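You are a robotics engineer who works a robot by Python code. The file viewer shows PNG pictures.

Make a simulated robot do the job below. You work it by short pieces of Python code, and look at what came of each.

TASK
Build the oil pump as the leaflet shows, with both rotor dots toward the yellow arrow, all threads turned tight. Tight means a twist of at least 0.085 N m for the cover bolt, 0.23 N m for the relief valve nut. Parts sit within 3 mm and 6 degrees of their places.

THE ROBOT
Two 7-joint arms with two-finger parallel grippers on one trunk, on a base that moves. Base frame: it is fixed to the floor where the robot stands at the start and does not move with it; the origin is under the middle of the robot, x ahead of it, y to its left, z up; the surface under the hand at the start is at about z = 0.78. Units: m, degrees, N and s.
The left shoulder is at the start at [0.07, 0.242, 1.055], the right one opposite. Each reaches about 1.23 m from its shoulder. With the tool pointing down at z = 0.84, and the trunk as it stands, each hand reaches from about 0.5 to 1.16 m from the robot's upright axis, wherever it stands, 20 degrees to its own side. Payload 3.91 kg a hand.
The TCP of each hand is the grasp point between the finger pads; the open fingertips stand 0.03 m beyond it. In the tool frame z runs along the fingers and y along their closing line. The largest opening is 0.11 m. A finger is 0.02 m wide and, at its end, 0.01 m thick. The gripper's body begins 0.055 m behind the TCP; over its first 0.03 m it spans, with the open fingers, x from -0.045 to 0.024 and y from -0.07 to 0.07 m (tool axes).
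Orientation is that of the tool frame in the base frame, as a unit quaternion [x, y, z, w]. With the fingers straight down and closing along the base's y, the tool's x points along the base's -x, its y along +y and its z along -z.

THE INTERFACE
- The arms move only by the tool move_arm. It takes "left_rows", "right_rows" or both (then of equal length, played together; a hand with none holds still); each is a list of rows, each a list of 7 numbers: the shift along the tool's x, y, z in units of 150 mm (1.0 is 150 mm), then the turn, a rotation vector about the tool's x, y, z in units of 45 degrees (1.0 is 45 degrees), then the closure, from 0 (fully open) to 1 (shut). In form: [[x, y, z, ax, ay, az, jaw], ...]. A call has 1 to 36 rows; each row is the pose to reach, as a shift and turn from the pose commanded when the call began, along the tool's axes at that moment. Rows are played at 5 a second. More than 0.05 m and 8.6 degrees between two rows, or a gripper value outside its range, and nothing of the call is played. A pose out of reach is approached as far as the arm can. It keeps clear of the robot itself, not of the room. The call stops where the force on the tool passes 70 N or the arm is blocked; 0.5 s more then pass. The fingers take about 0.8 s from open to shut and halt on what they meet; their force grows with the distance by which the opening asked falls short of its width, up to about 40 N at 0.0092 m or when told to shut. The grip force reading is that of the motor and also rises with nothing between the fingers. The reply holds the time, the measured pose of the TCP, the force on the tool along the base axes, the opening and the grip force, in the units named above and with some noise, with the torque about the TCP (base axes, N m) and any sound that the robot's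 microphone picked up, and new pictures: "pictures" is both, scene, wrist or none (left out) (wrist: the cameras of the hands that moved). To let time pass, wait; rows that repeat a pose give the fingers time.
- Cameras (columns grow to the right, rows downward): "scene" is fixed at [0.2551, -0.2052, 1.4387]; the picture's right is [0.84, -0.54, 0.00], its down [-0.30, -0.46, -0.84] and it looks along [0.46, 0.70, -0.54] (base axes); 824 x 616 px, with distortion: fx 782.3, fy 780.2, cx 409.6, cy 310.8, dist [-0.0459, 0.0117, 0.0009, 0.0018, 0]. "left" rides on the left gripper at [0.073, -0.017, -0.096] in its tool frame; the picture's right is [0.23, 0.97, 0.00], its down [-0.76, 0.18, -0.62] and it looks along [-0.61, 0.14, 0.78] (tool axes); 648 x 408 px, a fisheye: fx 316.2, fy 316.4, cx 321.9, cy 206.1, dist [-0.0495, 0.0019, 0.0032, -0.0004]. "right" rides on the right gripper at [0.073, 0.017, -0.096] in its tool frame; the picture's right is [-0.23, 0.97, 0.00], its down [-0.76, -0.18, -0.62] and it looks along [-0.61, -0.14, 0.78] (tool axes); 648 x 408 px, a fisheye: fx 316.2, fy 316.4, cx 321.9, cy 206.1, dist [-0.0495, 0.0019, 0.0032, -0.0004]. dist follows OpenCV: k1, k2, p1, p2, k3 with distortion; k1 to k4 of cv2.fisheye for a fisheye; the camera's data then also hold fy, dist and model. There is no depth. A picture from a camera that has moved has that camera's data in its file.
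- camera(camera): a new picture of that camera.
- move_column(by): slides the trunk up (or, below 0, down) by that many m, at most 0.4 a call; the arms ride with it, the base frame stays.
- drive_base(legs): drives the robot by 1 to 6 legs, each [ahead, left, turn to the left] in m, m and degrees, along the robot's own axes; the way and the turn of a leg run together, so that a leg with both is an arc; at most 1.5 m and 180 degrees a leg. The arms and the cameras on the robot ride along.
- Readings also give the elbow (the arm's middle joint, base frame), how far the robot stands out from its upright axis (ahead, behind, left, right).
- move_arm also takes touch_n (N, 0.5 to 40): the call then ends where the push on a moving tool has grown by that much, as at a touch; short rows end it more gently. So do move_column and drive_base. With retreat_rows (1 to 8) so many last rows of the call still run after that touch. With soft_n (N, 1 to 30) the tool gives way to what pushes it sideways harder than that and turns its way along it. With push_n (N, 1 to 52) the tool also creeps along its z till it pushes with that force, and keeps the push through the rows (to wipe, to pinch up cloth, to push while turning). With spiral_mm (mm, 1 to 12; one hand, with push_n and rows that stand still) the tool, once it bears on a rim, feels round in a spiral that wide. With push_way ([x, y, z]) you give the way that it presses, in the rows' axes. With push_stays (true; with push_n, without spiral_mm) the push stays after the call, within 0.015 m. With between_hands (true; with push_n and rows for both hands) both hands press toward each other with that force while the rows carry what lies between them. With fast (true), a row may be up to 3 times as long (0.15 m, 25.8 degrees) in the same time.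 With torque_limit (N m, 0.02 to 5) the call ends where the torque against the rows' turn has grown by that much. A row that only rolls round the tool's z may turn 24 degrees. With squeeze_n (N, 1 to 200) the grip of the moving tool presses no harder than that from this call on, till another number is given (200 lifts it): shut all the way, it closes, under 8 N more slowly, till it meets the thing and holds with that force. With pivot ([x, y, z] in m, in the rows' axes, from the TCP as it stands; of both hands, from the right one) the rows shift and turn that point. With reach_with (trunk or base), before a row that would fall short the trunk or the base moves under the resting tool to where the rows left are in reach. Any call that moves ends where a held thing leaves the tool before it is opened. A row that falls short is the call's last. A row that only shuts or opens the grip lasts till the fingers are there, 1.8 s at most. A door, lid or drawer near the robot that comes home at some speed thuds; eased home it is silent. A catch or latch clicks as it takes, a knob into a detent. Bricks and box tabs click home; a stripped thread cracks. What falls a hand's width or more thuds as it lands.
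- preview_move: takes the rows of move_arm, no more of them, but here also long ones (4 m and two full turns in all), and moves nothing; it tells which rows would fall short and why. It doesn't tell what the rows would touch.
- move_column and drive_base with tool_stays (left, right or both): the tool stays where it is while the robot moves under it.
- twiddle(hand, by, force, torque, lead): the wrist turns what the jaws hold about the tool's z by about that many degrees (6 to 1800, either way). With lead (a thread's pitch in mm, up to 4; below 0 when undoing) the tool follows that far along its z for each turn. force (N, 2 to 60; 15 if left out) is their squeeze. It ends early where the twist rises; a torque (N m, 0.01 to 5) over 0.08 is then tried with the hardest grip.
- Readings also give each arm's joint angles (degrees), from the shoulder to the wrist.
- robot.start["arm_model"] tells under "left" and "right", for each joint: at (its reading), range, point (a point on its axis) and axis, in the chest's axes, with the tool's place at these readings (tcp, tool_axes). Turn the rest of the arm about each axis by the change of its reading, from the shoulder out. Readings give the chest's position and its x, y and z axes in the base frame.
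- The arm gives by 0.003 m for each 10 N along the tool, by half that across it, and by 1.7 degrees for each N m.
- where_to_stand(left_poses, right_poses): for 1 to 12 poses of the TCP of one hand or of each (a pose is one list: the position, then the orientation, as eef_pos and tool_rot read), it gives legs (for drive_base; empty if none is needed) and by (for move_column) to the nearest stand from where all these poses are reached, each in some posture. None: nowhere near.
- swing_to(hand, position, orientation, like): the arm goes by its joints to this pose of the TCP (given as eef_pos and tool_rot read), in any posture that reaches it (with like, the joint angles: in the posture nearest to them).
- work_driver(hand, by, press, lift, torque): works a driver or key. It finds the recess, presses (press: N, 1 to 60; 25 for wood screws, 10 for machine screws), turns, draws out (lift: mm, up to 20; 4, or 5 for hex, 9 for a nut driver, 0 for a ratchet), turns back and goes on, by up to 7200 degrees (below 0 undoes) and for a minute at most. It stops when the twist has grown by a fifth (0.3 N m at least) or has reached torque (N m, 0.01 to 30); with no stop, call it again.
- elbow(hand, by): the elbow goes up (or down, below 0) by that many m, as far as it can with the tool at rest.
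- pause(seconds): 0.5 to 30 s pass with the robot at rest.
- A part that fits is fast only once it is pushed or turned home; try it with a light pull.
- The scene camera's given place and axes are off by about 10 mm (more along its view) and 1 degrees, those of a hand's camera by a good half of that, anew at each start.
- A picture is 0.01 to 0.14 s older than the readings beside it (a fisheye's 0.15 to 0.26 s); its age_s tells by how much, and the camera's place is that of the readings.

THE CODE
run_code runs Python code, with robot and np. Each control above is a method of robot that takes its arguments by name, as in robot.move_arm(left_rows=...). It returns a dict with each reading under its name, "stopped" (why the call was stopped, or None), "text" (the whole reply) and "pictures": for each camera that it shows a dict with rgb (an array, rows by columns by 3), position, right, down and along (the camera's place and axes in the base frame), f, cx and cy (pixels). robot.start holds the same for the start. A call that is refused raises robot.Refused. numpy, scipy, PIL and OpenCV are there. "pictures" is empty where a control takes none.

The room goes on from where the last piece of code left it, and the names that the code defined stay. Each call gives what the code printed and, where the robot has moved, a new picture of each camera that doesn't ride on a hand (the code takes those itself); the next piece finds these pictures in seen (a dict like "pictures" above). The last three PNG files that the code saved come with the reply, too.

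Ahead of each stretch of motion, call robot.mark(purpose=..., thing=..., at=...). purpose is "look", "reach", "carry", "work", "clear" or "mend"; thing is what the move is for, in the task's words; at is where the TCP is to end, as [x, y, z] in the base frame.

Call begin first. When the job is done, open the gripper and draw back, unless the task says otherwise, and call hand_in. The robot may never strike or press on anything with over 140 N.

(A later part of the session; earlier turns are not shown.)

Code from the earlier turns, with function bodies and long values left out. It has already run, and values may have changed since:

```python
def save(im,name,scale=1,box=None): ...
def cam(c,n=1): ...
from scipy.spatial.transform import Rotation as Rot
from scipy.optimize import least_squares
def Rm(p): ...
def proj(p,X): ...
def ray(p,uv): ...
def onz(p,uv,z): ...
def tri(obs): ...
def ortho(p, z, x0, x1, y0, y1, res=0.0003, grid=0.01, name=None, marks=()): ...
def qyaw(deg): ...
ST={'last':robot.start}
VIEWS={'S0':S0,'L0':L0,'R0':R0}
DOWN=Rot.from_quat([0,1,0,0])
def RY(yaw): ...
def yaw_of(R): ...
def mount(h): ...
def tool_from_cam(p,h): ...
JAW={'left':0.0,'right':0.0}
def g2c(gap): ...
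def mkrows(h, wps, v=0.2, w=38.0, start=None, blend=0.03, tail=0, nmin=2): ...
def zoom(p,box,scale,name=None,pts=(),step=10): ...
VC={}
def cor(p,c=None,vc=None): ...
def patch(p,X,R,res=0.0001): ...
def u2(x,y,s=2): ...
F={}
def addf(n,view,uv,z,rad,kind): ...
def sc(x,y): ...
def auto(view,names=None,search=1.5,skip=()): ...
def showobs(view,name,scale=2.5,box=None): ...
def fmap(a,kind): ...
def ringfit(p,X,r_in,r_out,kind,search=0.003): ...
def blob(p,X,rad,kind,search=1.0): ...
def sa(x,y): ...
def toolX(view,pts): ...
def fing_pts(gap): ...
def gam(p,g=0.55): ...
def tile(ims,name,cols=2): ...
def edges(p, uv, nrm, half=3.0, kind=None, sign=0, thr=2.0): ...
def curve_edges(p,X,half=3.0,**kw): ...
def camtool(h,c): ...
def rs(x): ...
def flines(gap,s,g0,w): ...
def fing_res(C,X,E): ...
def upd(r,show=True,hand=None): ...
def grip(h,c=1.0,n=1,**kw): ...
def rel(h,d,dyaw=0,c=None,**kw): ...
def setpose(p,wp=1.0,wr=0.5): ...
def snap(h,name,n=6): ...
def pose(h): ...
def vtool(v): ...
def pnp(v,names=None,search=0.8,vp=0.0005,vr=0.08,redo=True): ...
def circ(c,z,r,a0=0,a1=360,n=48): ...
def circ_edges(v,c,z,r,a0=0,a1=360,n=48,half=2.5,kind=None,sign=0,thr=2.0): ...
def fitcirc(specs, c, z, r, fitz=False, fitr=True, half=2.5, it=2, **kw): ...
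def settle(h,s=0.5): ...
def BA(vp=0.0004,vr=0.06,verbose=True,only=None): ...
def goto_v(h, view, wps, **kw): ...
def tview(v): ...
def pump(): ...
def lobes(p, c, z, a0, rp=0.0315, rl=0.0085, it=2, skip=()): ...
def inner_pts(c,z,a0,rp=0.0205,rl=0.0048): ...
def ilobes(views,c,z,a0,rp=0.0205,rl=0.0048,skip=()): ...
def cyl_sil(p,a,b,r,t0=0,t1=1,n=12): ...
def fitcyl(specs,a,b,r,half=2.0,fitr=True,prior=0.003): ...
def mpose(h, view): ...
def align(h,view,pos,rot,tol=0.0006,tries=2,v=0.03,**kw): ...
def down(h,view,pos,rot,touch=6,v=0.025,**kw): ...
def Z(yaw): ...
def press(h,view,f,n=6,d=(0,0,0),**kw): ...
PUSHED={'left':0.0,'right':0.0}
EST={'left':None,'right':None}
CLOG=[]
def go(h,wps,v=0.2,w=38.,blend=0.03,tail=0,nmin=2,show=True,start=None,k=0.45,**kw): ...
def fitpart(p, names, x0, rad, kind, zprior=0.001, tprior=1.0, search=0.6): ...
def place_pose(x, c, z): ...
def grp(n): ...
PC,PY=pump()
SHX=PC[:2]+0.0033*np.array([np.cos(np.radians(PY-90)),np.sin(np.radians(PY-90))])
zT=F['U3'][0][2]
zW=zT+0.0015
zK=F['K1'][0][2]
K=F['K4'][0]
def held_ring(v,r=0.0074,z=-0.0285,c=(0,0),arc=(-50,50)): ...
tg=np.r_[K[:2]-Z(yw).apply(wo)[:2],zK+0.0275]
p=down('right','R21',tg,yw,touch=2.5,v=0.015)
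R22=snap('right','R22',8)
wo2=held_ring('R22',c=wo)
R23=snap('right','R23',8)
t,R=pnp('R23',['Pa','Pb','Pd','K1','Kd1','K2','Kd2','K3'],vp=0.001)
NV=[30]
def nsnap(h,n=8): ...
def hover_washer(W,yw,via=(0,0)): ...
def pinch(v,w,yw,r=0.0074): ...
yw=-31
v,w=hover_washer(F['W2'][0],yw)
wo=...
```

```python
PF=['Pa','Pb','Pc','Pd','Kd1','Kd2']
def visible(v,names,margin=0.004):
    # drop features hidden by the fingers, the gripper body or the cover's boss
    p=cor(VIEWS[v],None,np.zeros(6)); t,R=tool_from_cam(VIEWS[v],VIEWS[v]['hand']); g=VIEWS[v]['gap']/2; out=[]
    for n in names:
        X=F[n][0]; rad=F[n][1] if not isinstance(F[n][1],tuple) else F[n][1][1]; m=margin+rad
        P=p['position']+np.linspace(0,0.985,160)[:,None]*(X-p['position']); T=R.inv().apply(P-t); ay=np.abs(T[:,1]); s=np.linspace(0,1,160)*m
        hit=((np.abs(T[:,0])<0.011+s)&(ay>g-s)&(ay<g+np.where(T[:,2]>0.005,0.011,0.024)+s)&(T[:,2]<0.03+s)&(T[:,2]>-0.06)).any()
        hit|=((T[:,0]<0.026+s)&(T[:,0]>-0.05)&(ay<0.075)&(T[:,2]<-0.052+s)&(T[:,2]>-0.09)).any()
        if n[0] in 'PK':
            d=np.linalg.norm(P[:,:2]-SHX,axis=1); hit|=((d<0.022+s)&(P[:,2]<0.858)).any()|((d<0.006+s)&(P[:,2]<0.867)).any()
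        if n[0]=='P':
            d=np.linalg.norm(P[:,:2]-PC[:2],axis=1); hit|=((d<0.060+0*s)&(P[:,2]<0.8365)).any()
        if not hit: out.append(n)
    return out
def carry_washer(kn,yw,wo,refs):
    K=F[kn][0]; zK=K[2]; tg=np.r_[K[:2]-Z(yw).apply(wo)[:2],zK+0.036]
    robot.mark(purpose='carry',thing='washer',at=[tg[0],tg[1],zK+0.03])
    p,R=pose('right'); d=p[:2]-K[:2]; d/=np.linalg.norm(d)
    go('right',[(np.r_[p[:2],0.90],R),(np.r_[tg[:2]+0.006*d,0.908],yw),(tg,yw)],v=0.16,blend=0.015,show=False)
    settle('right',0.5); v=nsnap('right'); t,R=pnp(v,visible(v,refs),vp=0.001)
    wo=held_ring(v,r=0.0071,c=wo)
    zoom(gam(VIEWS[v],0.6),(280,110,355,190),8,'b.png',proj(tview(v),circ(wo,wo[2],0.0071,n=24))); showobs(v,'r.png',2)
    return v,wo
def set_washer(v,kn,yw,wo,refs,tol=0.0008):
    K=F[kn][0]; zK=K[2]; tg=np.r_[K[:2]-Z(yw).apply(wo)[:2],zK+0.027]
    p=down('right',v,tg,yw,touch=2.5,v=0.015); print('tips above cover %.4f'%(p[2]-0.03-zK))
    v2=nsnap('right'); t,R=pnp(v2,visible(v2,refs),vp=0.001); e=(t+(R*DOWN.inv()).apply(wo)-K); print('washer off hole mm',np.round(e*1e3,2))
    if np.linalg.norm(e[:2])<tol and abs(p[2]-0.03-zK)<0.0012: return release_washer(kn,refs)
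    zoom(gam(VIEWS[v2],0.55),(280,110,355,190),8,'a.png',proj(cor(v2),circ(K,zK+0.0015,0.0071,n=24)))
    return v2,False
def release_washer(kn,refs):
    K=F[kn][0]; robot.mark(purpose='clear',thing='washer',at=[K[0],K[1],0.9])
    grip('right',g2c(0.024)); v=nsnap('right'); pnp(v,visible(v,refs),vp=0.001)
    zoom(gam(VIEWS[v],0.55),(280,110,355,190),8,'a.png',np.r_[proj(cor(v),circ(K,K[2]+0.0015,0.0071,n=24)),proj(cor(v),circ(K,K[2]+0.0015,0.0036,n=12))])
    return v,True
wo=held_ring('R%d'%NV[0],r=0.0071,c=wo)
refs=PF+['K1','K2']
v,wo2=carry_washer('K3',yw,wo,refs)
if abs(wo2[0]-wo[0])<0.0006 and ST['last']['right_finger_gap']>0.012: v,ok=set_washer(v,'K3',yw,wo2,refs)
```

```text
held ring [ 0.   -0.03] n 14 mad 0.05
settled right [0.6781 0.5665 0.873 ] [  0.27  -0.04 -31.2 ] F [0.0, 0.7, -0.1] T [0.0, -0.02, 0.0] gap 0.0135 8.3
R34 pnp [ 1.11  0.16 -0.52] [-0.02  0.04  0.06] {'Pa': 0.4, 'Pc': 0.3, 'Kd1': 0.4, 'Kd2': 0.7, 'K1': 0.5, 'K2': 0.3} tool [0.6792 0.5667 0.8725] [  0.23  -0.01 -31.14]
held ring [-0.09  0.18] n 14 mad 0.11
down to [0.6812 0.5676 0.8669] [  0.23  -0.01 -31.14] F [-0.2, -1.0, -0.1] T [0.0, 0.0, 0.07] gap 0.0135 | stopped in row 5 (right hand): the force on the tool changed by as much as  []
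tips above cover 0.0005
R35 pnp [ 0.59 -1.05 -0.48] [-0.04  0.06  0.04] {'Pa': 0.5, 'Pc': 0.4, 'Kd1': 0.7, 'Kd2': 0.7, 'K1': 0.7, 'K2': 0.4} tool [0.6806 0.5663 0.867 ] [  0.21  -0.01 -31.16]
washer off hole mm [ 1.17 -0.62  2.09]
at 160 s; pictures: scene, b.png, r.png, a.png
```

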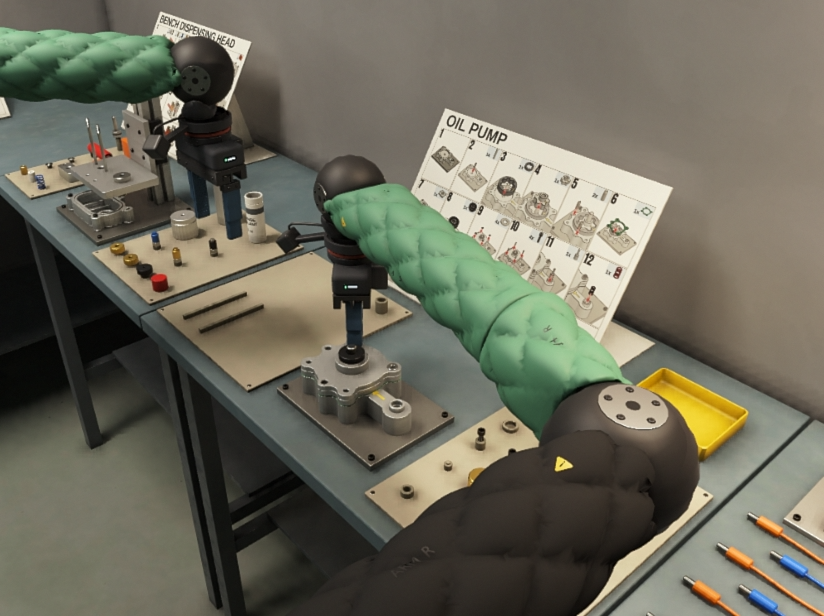

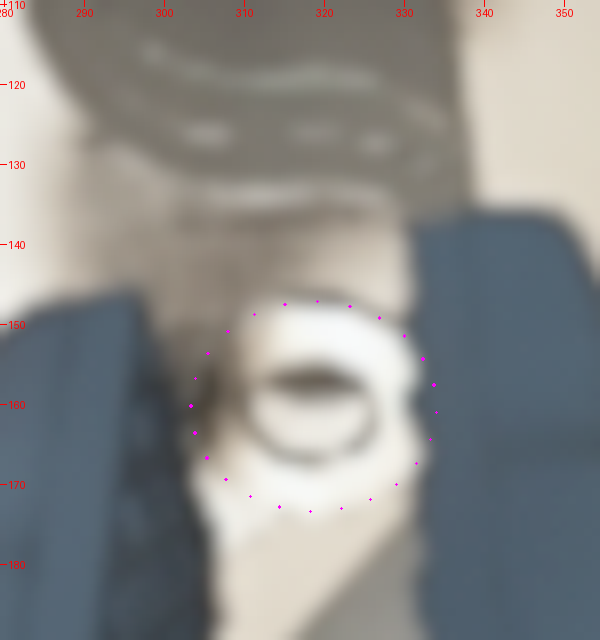

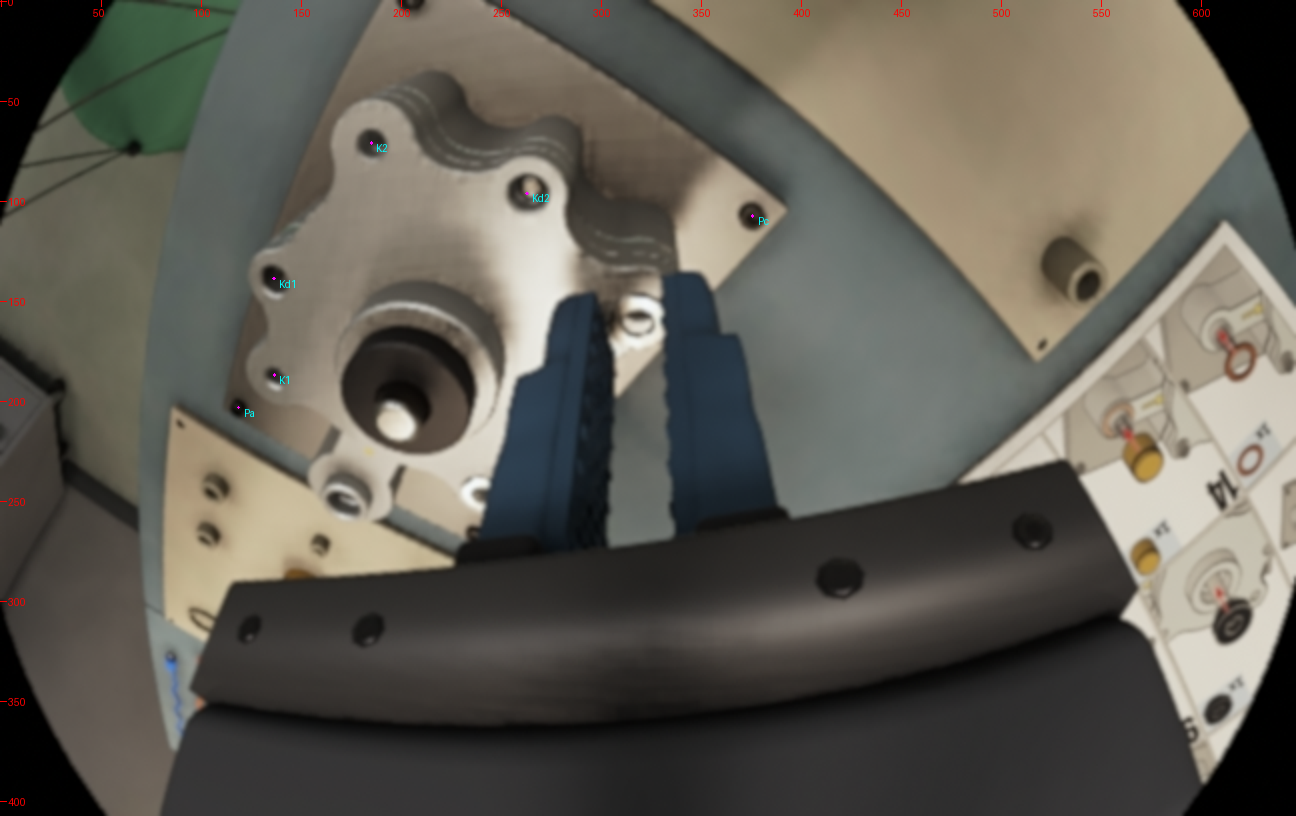

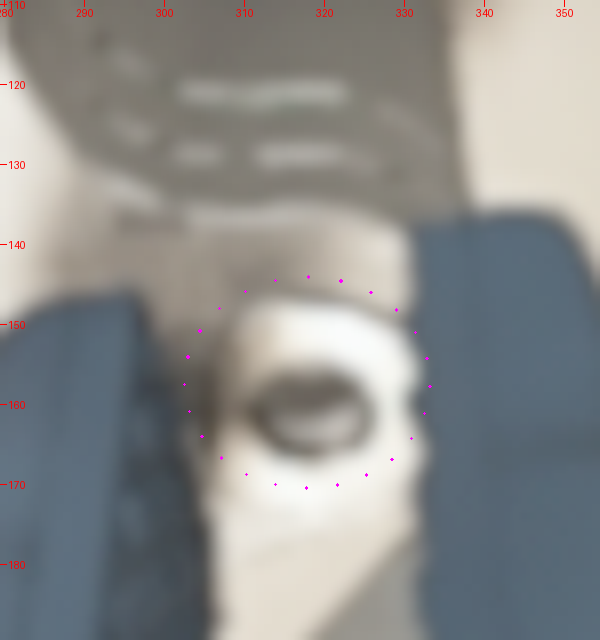

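```python
def nudge_washer(v,kn,wo,refs,tol=0.0007,tries=2):
    K=F[kn][0]
    for i in range(tries):
        t,R=vtool(v); e=t+(R*DOWN.inv()).apply(wo)-K; p,Rp=pose('right'); EST['right']=None
        go('right',[(p-np.r_[e[:2],-0.0001],Rp)],v=0.01,tail=2,show=False)
        v=nsnap('right'); t,R=pnp(v,visible(v,refs),vp=0.001); e=t+(R*DOWN.inv()).apply(wo)-K; print('washer off hole mm',np.round(e*1e3,2),ST['last']['right_ft_force'])
        if np.linalg.norm(e[:2])<tol and e[2]<0.0032: return release_washer(kn,refs)
    zoom(gam(VIEWS[v],0.55),(280,110,355,190),8,'a.png',proj(cor(v),circ(K,K[2]+0.0015,0.0071,n=24)))
    return v,False
v,ok=nudge_washer(v,'K3',wo2,refs)
```

```text
R36 pnp [ 0.39 -0.28 -0.36] [-0.05  0.06  0.04] {'Pa': 0.5, 'Pc': 0.3, 'Kd1': 0.8, 'Kd2': 0.8, 'K1': 0.5, 'K2': 0.2} tool [0.6778 0.5667 0.8674] [  0.28   0.03 -31.12]
washer off hole mm [-1.64 -0.15  2.55] [-0.1, -0.2, -0.1]
R37 pnp [ 0.05 -0.34 -0.76] [-0.01  0.06  0.06] {'Pa': 0.5, 'Pc': 0.3, 'Kd1': 0.5, 'Kd2': 0.9, 'K1': 0.4, 'K2': 0.2} tool [0.6794 0.5667 0.8674] [  0.23  -0.   -31.16]
washer off hole mm [-0.09 -0.21  2.49] [-0.3, -0.5, 0.9]
right t=162.7 [0.6793, 0.5669, 0.8678] rpy [  0.25  -0.05 -31.21] F [-0.8, -0.4, 0.2] T [0.0, 0.0, -0.02] gap 0.0235 gf 0.1 J [88.6, -7.5, -87.0, 81.3, -92.4, 92.3, -60.2] stop: None
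    ["right joints allow a turn about the tool's z of: [230.0, -110.0]"]
R38 pnp [ 0.23 -0.27 -0.66] [-0.02  0.06  0.07] {'Pa': 0.5, 'Pc': 0.3, 'Kd1': 0.6, 'Kd2': 1.1, 'K1': 0.6, 'K2': 0.2} tool [0.6795 0.5667 0.8672] [  0.18   0.   -31.15]
at 163 s; pictures: scene, a.png
```

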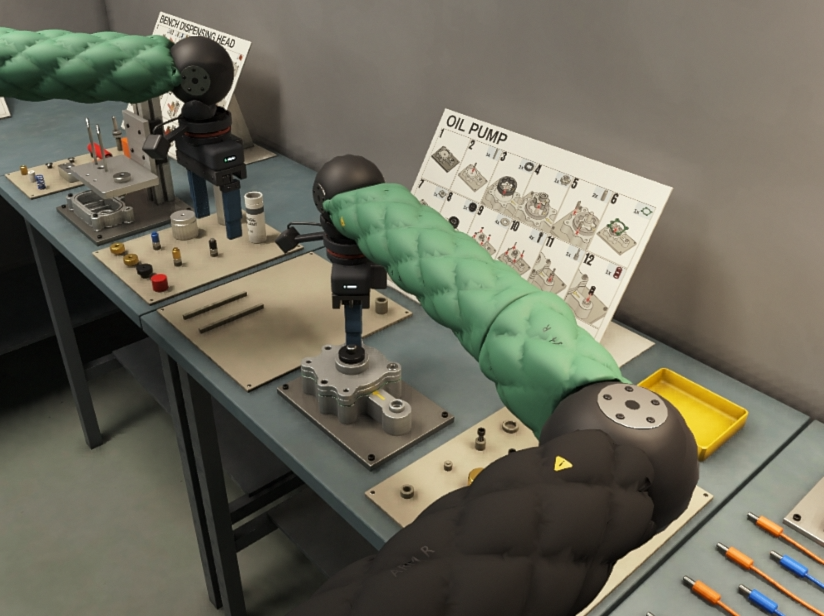

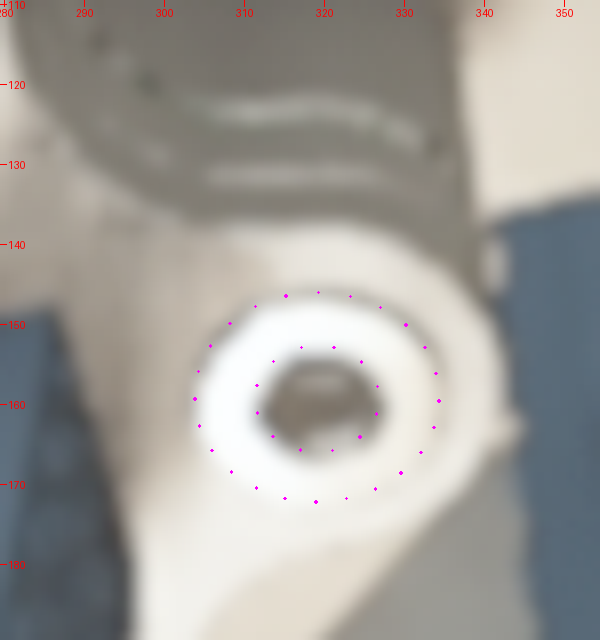

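```python
def go(h,wps,v=0.2,w=38.,blend=0.03,tail=0,nmin=2,show=True,start=None,k=0.35,**kw):
    m,Rm_=pose(h)
    if start is None: start=(m,Rm_)
    s,Rs=np.array(start[0]),start[1]
    e,Re=EST[h] if EST[h] is not None else (m,Rm_)
    e=e+k*(m-e); Re=Rot.from_rotvec(0.3*(Rm_*Re.inv()).as_rotvec())*Re
    if PUSHED[h]: e=np.r_[e[:2],m[2]-PUSHED[h]]; PUSHED[h]=0.0
    st=(s+(e-m),(Rs*Rm_.inv())*Re)
    rows=mkrows(h,wps,v,w,st,blend,tail,nmin); assert len(rows)<=36,len(rows)
    r=robot.move_arm(**{h+'_rows':rows},**kw); JAW[h]=rows[-1][6]; upd(r,show,h)
    last=np.array(rows[-1]); EST[h]=(e+Re.apply(last[:3]*0.15),Re*Rot.from_rotvec(np.radians(last[3:6]*45)))
    p,R=pose(h); CLOG.append((h,r['clock'],np.round((p-EST[h][0])*1e3,1),np.round((m-e)*1e3,1),bool(r['stopped'])))
    if r['stopped'] or 'push_n' in kw:
        near=np.linalg.norm((p-EST[h][0])[:2])<0.003 and (R*EST[h][1].inv()).magnitude()<0.02
        EST[h]=(np.r_[EST[h][0][:2],p[2]],EST[h][1]) if near else (p,R)
    if show: print('   now',np.round(p,4),np.round((R*DOWN.inv()).as_euler('xyz',degrees=True),2),'rows',len(rows),'err',CLOG[-1][2])
    return r
def nudge_washer(v,kn,wo,refs,tol=0.0008,tries=2):
    K=F[kn][0]
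    for i in range(tries):
        t,R=vtool(v); e=t+(R*DOWN.inv()).apply(wo)-K; p,Rp=pose('right'); EST['right']=None
        go('right',[(p-np.r_[0.6*e[:2],0],Rp)],v=0.01,tail=2,show=False)
        v=nsnap('right'); t,R=pnp(v,visible(v,refs),vp=0.001); e=t+(R*DOWN.inv()).apply(wo)-K; print('washer off hole mm',np.round(e*1e3,2),ST['last']['right_ft_force'])
        if np.linalg.norm(e[:2])<tol and e[2]<0.0032: return release_washer(kn,refs)
    zoom(gam(VIEWS[v],0.55),(280,110,355,190),8,'a.png',proj(cor(v),circ(K,K[2]+0.0015,0.0071,n=24)))
    return v,False
yw=9
v,w=hover_washer(F['W3'][0],yw)
if np.linalg.norm(w[:2]-F['W3'][0][:2])<0.0025: wo=pinch(v,w,yw,0.0071)
save(VIEWS[v],'r.png',2)
```

```text
settled right [0.7281 0.2063 0.8391] [-0.15 -0.    8.8 ] F [0.2, 0.6, 0.2] T [0.0, 0.03, 0.02] gap 0.0235 0.0
circle [0.72786 0.20675 0.78796 0.00737] n 55 mad mm 0.186
from map [-0.9  0. ]
down to [0.7289 0.2064 0.8163] [-0.11  0.05  8.86] F [-2.0, -0.1, 0.9] T [0.04, 0.0, 0.01] gap 0.0237 | stopped in row 7 (right hand): the force on the tool changed by as much as  []
tips above tray -0.0002
circle [ 0.00018  0.00087 -0.0285   0.00751] n 54 mad mm 0.089
right t=169.4 [0.7284, 0.2061, 0.8164] rpy [-0.22  0.13  9.17] F [0.4, 1.3, 1.0] T [0.04, 0.0, -0.02] gap 0.0134 gf 9.4 J [84.2, 29.1, -87.5, 107.1, -95.3, 91.1, -111.6] stop: None
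    ["right joints allow a turn about the tool's z of: [290.0, -60.0]"]
at 169 s; pictures: scene, a.png, r.png
```

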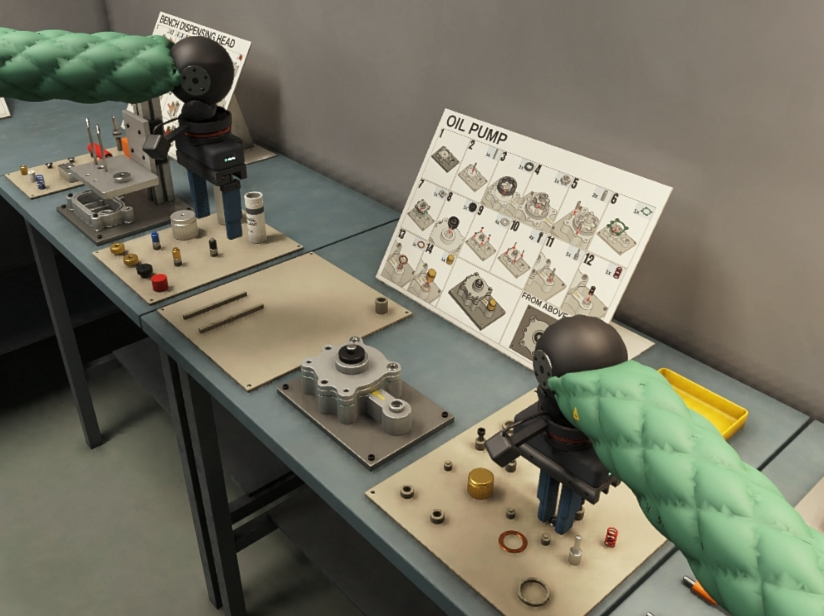

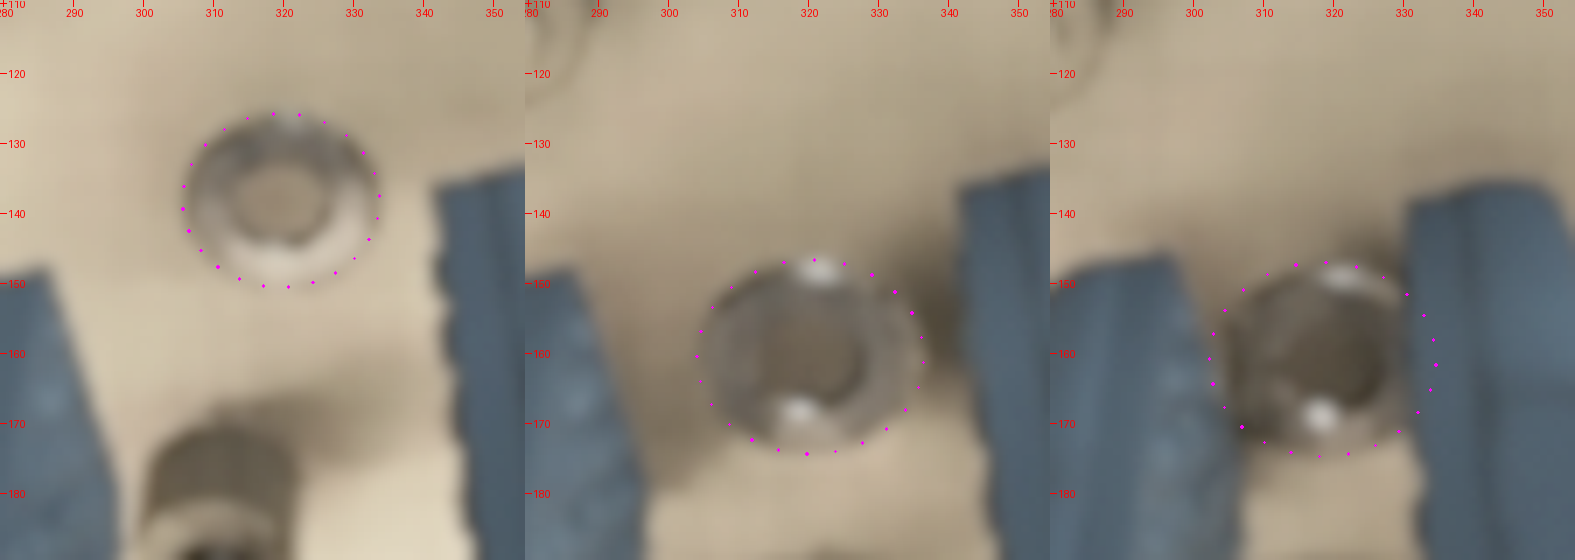

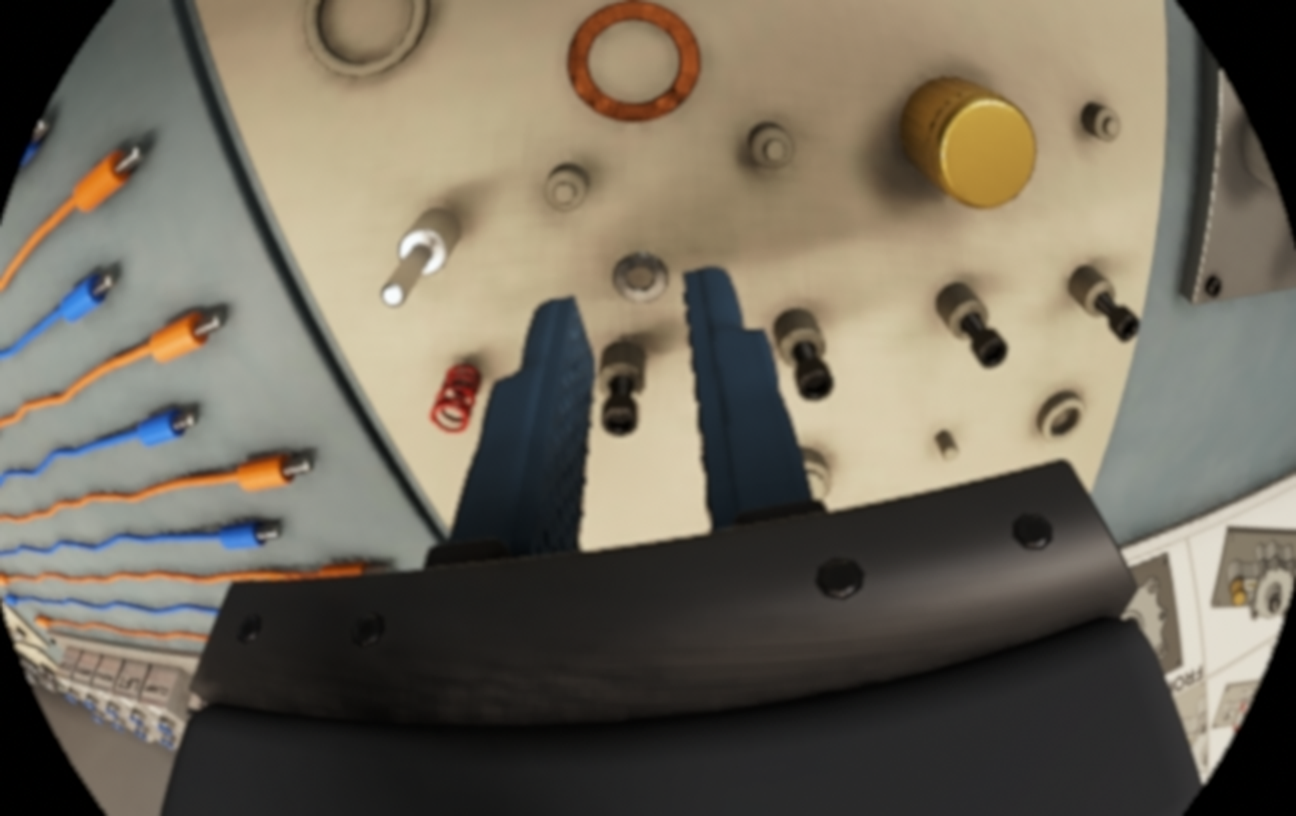

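```python
wo=np.array([0.0004,-0.0001,-0.0285]); refs=PF+['K1']
v,wo2=carry_washer('K2',yw,wo,refs)
if abs(wo2[0]-wo[0])>0.0006: wo2=wo; print('kept pick estimate')
if ST['last']['right_finger_gap']>0.012:
    v,ok=set_washer(v,'K2',yw,wo2,refs)
    if not ok: v,ok=nudge_washer(v,'K2',wo2,refs)
```

```text
settled right [0.6062 0.5535 0.8706] [-0.03  0.02  9.1 ] F [-0.1, -0.5, 0.5] T [0.0, 0.01, 0.01] gap 0.0134 10.1
R42 pnp [ 0.65  0.95 -0.8 ] [-0.03 -0.03  0.05] {'Pa': 0.3, 'Pb': 0.2, 'Kd1': 0.8, 'K1': 0.2} tool [0.6069 0.5544 0.8699] [-0.07  0.    9.15]
held ring [0.91 0.08] n 12 mad 0.09
down to [0.6045 0.5559 0.8661] [-0.11 -0.01  9.18] F [0.1, -0.6, -0.3] T [0.04, -0.04, -0.04] gap 0.0134 | stopped in row 4 (right hand): the force on the tool changed by as much as  []
tips above cover -0.0003
R43 pnp [ 0.25  0.44 -0.23] [-0.04 -0.02  0.03] {'Pa': 0.2, 'Pb': 0.1, 'Kd1': 0.6, 'K1': 0.3} tool [0.6041 0.5553 0.8666] [-0.12 -0.    9.16]
washer off hole mm [ 0.45 -0.01  1.76]
right t=175.6 [0.6038, 0.5549, 0.8664] rpy [-0.11  0.01  9.06] F [-0.8, -0.1, 1.4] T [-0.01, 0.0, 0.0] gap 0.0237 gf 0.2 J [88.1, -6.2, -87.0, 91.5, -92.2, 93.1, -91.7] stop: None
    ["right joints allow a turn about the tool's z of: [270.0, -80.0]"]
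R44 pnp [-0.26  0.09  0.13] [-0.03 -0.01  0.01] {'Pa': 0.1, 'Pb': 0.1, 'Kd1': 0.5, 'K1': 0.3} tool [0.6036 0.555  0.8667] [-0.14  0.03  9.14]
at 176 s; pictures: scene, b.png, r.png, a.png
```

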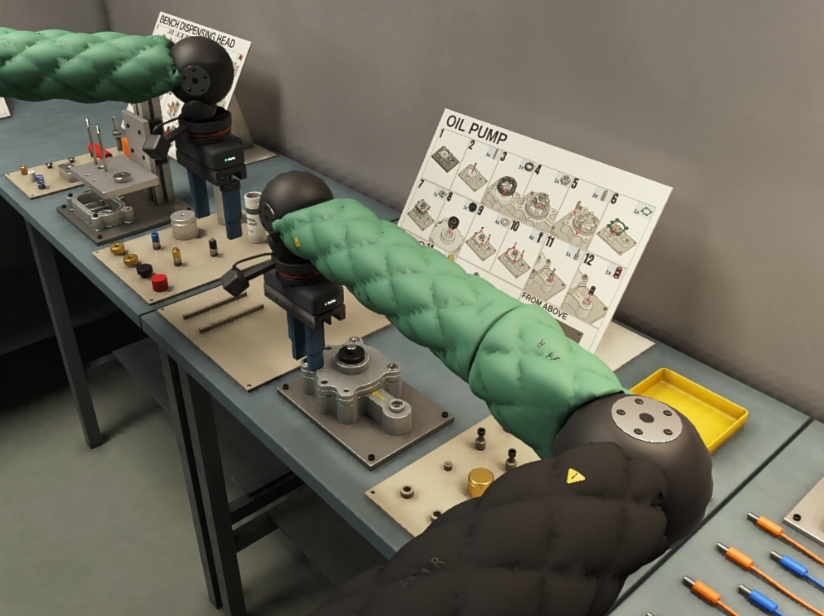

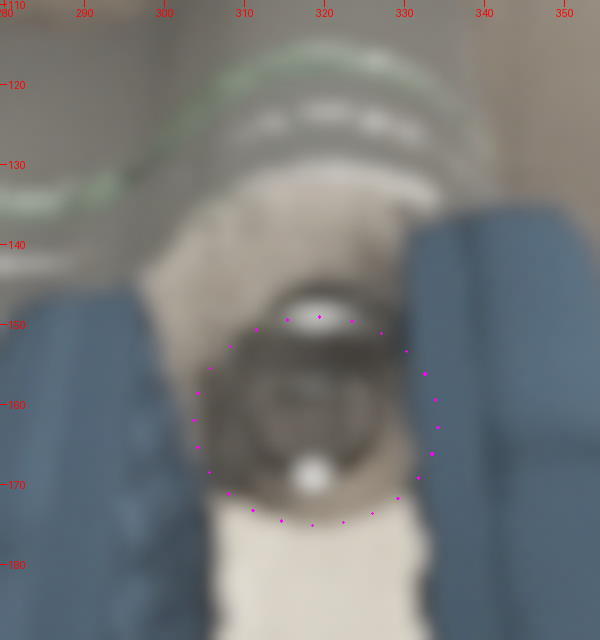

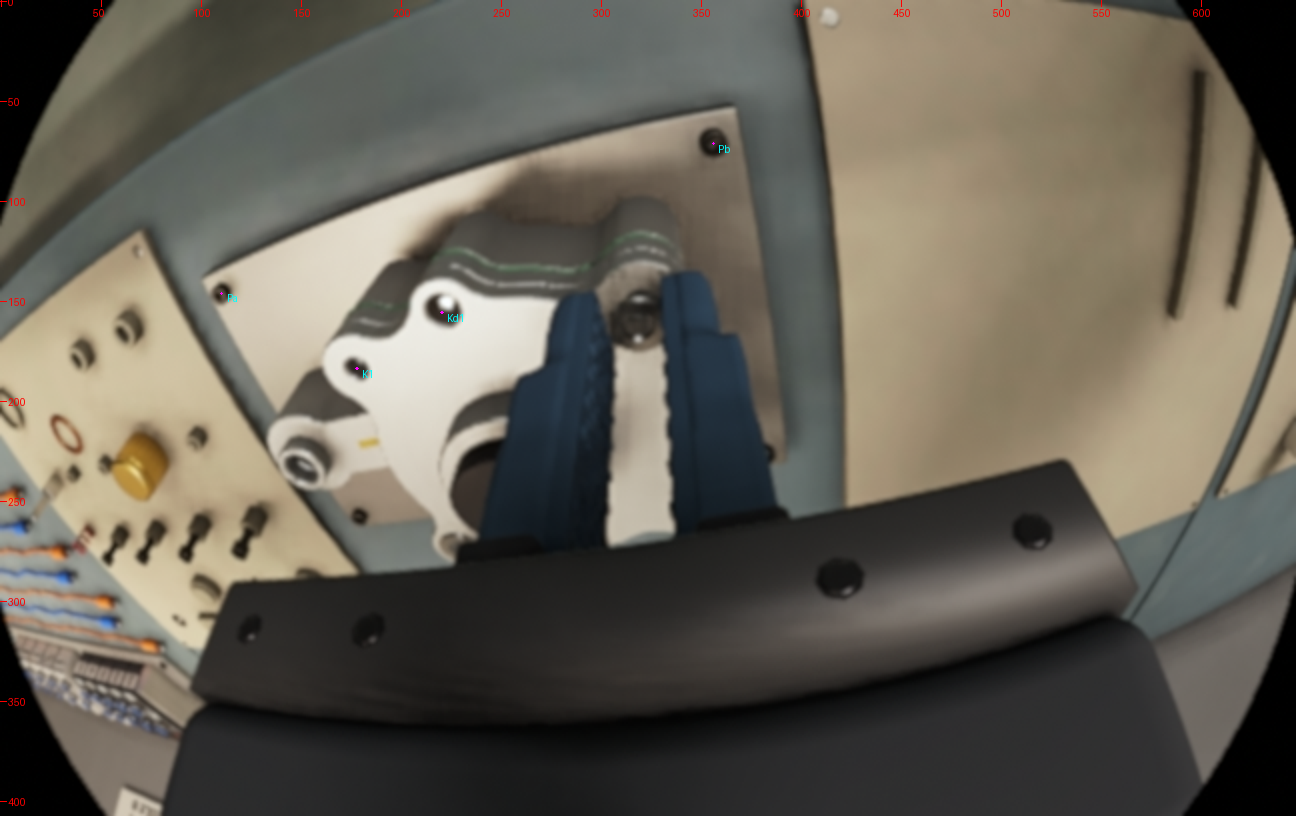

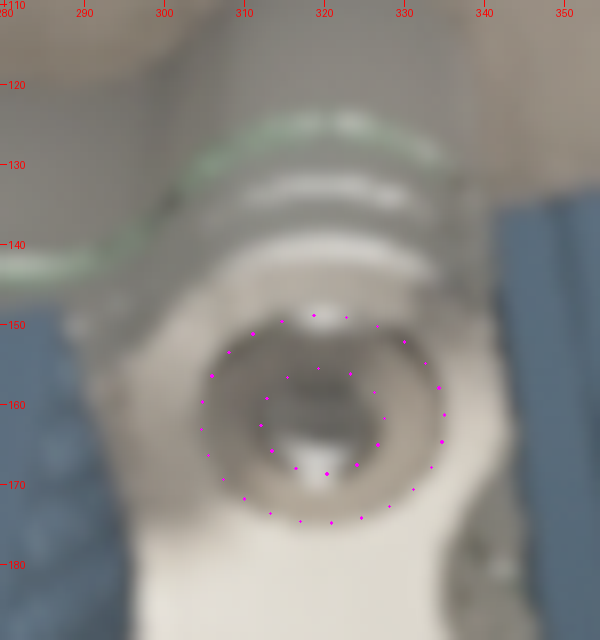

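```python
def hover_washer(W,yw,gap=0.024,rr=(0.0036,0.0074),thing='washer'):
    robot.mark(purpose='reach',thing=thing,at=[W[0],W[1],zT+0.03])
    p,R=pose('right'); d=p[:2]-W[:2]; d/=np.linalg.norm(d)
    go('right',[(np.r_[p[:2],max(0.914,p[2]+0.03)],R),(np.r_[W[:2]+0.012*d,0.897],yw,g2c(gap)),(np.r_[W[:2],0.837],yw,g2c(gap))],v=0.18,blend=0.018,show=False)
    settle('right',0.5); v=nsnap('right'); VC[v]=np.zeros(6)
    p=cor(v); uv=ringfit(p,np.r_[W[:2],zW],rr[0],rr[1],'diff',0.003); c=onz(p,uv,zW) if uv is not None else W
    w,E=fitcirc([(v,0,360)],c,zW,rr[1],half=2.0); print('from map',np.round((w[:2]-W[:2])*1e3,1))
    return v,w
v,w=hover_washer(F['W4'][0],yw)
if np.linalg.norm(w[:2]-F['W4'][0][:2])<0.0025: wo=pinch(v,w,yw,0.0071)
```

```text
settled right [0.8611 0.1729 0.8383] [-0.1   0.08  9.09] F [0.1, 0.4, 0.1] T [0.03, 0.0, -0.03] gap 0.0234 0.1
circle [0.86194 0.17299 0.78796 0.00749] n 55 mad mm 0.069
from map [-0.4 -0.5]
down to [0.8624 0.173  0.8159] [-0.11  0.09  9.12] F [0.5, 0.1, 2.0] T [0.09, -0.15, -0.04] gap 0.0234 | stopped in row 7 (right hand): the force on the tool changed by as much as  []
tips above tray -0.0005
circle [-0.0008   0.00101 -0.0285   0.0075 ] n 59 mad mm 0.147
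right t=183.6 [0.8623, 0.1731, 0.8157] rpy [0.01 0.11 9.06] F [0.3, 1.0, 1.1] T [0.0, 0.0, -0.01] gap 0.0136 gf 8.1 J [84.7, 26.5, -86.6, 89.0, -95.1, 90.6, -127.1] stop: None
    ["right joints allow a turn about the tool's z of: [300.0, -40.0]"]
at 184 s; pictures: scene, a.png
```

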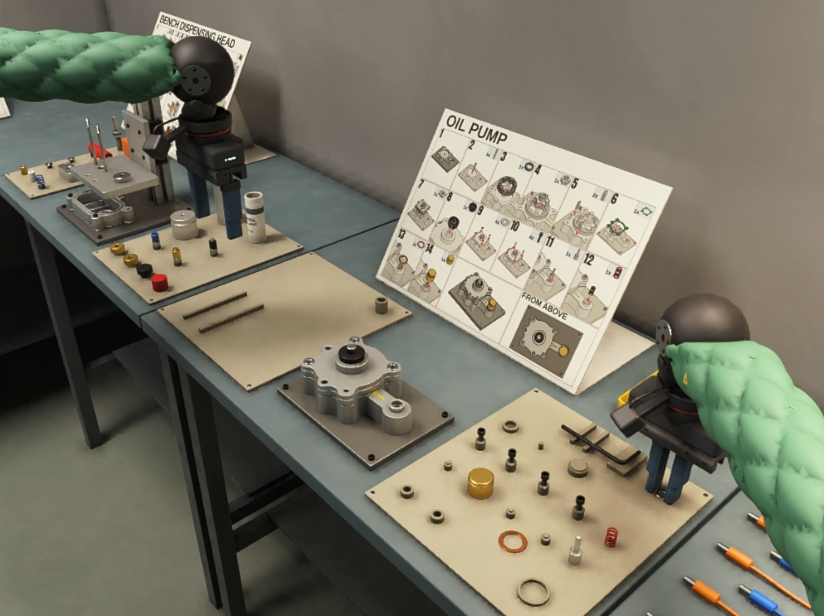

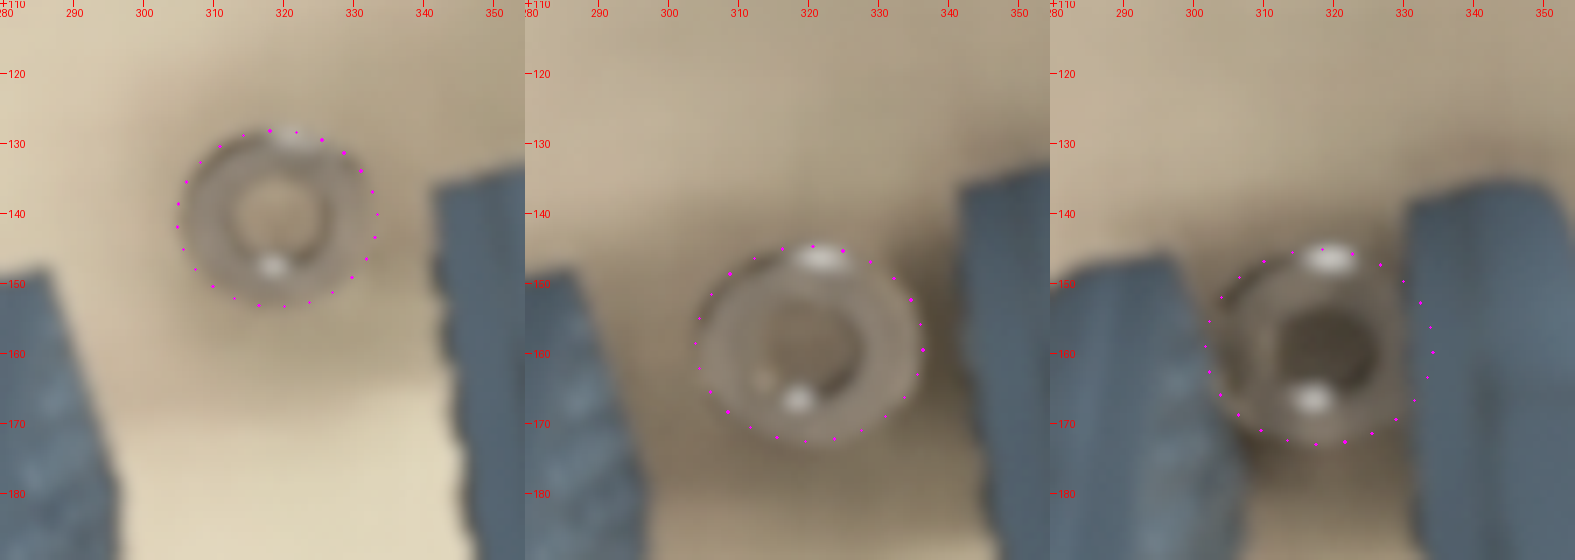

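```python
wo=np.array([-0.0006,0.0,-0.0285]); refs=PF+['cu']
v,wo2=carry_washer('K1',yw,wo,refs)
if abs(wo2[0]-wo[0])>0.0006: wo2=wo; print('kept pick estimate')
if ST['last']['right_finger_gap']>0.012:
    v,ok=set_washer(v,'K1',yw,wo2,refs)
    if not ok: v,ok=nudge_washer(v,'K1',wo2,refs)
```

```text
settled right [0.617  0.4773 0.8743] [0.03 0.05 9.1 ] F [-0.3, -0.5, -0.1] T [-0.04, -0.01, -0.01] gap 0.0135 7.9
R48 pnp [ 0.45 -0.12 -0.61] [0.02 0.   0.06] {'Pa': 0.2, 'Pb': 0.2, 'Kd1': 0.3, 'Kd2': 0.2, 'cu': 0.0} tool [0.6175 0.4773 0.8737] [0.04 0.05 9.17]
held ring [-0.74  0.07] n 13 mad 0.10
down to [0.6181 0.4779 0.8661] [-0.01  0.13  9.17] F [0.1, 0.3, 0.7] T [0.01, -0.01, 0.0] gap 0.0135 | stopped in row 5 (right hand): the force on the tool changed by as much as  []
tips above cover -0.0002
R49 pnp [ 0.81 -0.96  0.26] [ 0.04 -0.01  0.05] {'Pa': 0.1, 'Pb': 0.2, 'Kd1': 0.3, 'Kd2': 0.2, 'cu': 0.1} tool [0.6185 0.4771 0.867 ] [0.01 0.11 9.16]
washer off hole mm [0.72 0.69 2.17]
R50 pnp [ 0.58 -0.17  0.04] [0.06 0.01 0.  ] {'Pa': 0.2, 'Pb': 0.2, 'Kd1': 0.3, 'Kd2': 0.1, 'cu': 0.1} tool [0.6174 0.477  0.867 ] [0.07 0.01 9.15]
washer off hole mm [-0.27  0.63  2.16] [0.7, 1.1, 1.6]
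right t=190.9 [0.6164, 0.4777, 0.8669] rpy [ 0.11 -0.01  8.6 ] F [-0.2, -1.9, 2.1] T [-0.02, -0.03, -0.02] gap 0.0235 gf 0.0 J [87.4, 1.9, -86.3, 99.1, -92.4, 93.7, -91.8] stop: None
    ["right joints allow a turn about the tool's z of: [270.0, -70.0]"]
R51 pnp [ 0.45 -0.26  0.05] [ 0.05  0.01 -0.03] {'Pa': 0.0, 'Pb': 0.1, 'Kd2': 0.2, 'cu': 0.2} tool [0.6169 0.4774 0.867 ] [0.03 0.01 8.58]
at 191 s; pictures: scene, b.png, r.png, a.png
```

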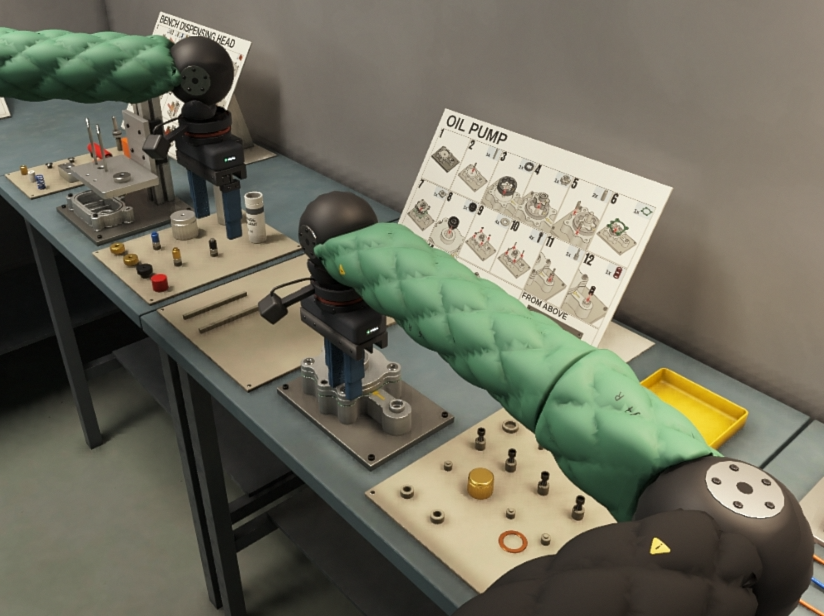

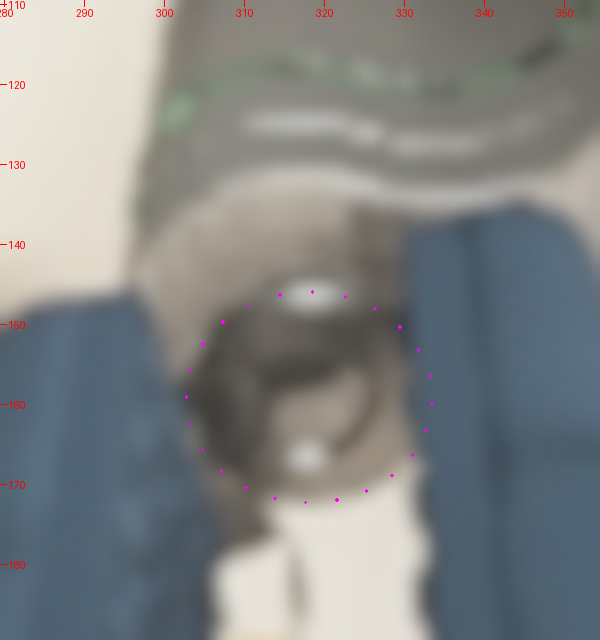

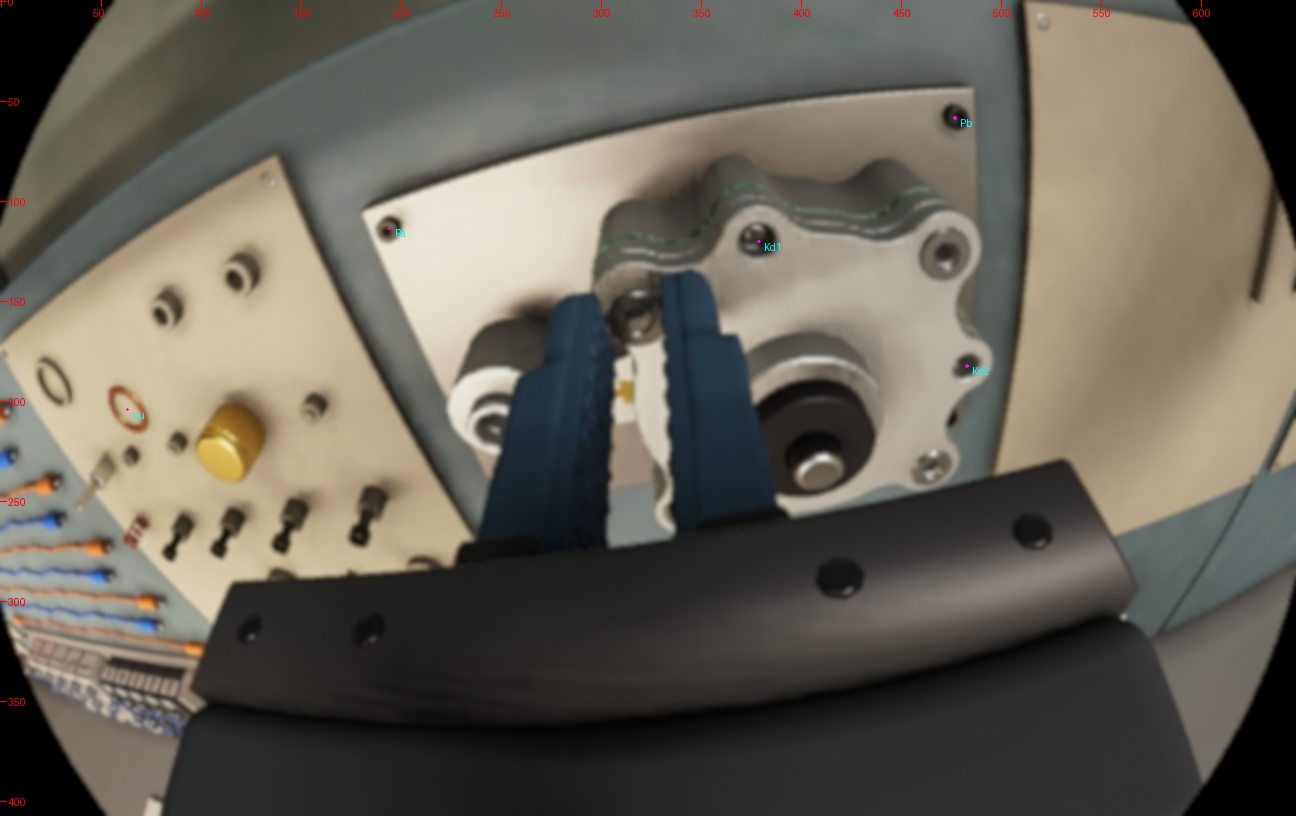

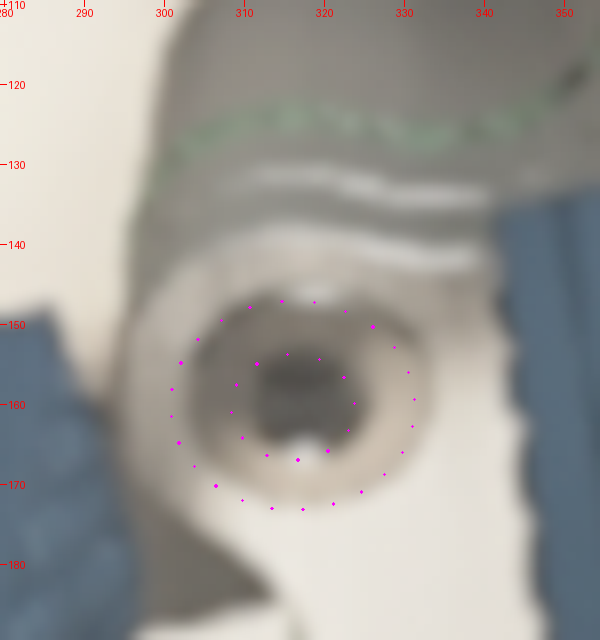

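```python
BT=[]
for a,b,c in zip([(620,421),(815,385),(989,351),(1124,327)],[(921,470),(779,374),(648,283),(525,199)],[(828,120),(1093,64),(1302,45),(1452,46)]):
    X,e=tri([(cor('R39'),u2(*a)),(cor('S1'),sa(*b)),(cor('R13'),u2(*c,2.5))]); BT.append(X); print(np.round(X,4),e)
ims=[]
for v,i,s_ in(('R39',0,12),('R13',0,12),('R18',3,12),('R9',2,12),('S1',0,20),('R13',1,12)):
    p=cor(v); X=BT[i]; u=proj(p,X-[0,0,0.012]).astype(int); w_=int(300/s_)
    pts=np.concatenate([circ(X,X[2],0.005,n=16),circ(X,zT,0.0065,n=12)])
    ims.append(zoom(gam(p,0.5),(u[0]-w_,u[1]-w_-5,u[0]+w_,u[1]+w_+5),s_,None,proj(p,pts)))
tile(ims,'a.png',3)
```

```text
[0.7548 0.1999 0.8148] [array([0.2, 1.3]), array([0.3, 0.5]), array([ 0.7, -1.1])]
[0.7469 0.2495 0.8144] [array([1.1, 0.7]), array([0.2, 0.4]), array([-0.4, -0.6])]
[0.7392 0.2985 0.814 ] [array([1.4, 1.1]), array([0.3, 0.8]), array([ 0. , -0.3])]
[0.7315 0.3478 0.8134] [array([0.8, 0.3]), array([0.2, 0.8]), array([0.7, 0.5])]
at 191 s; pictures: a.png
```

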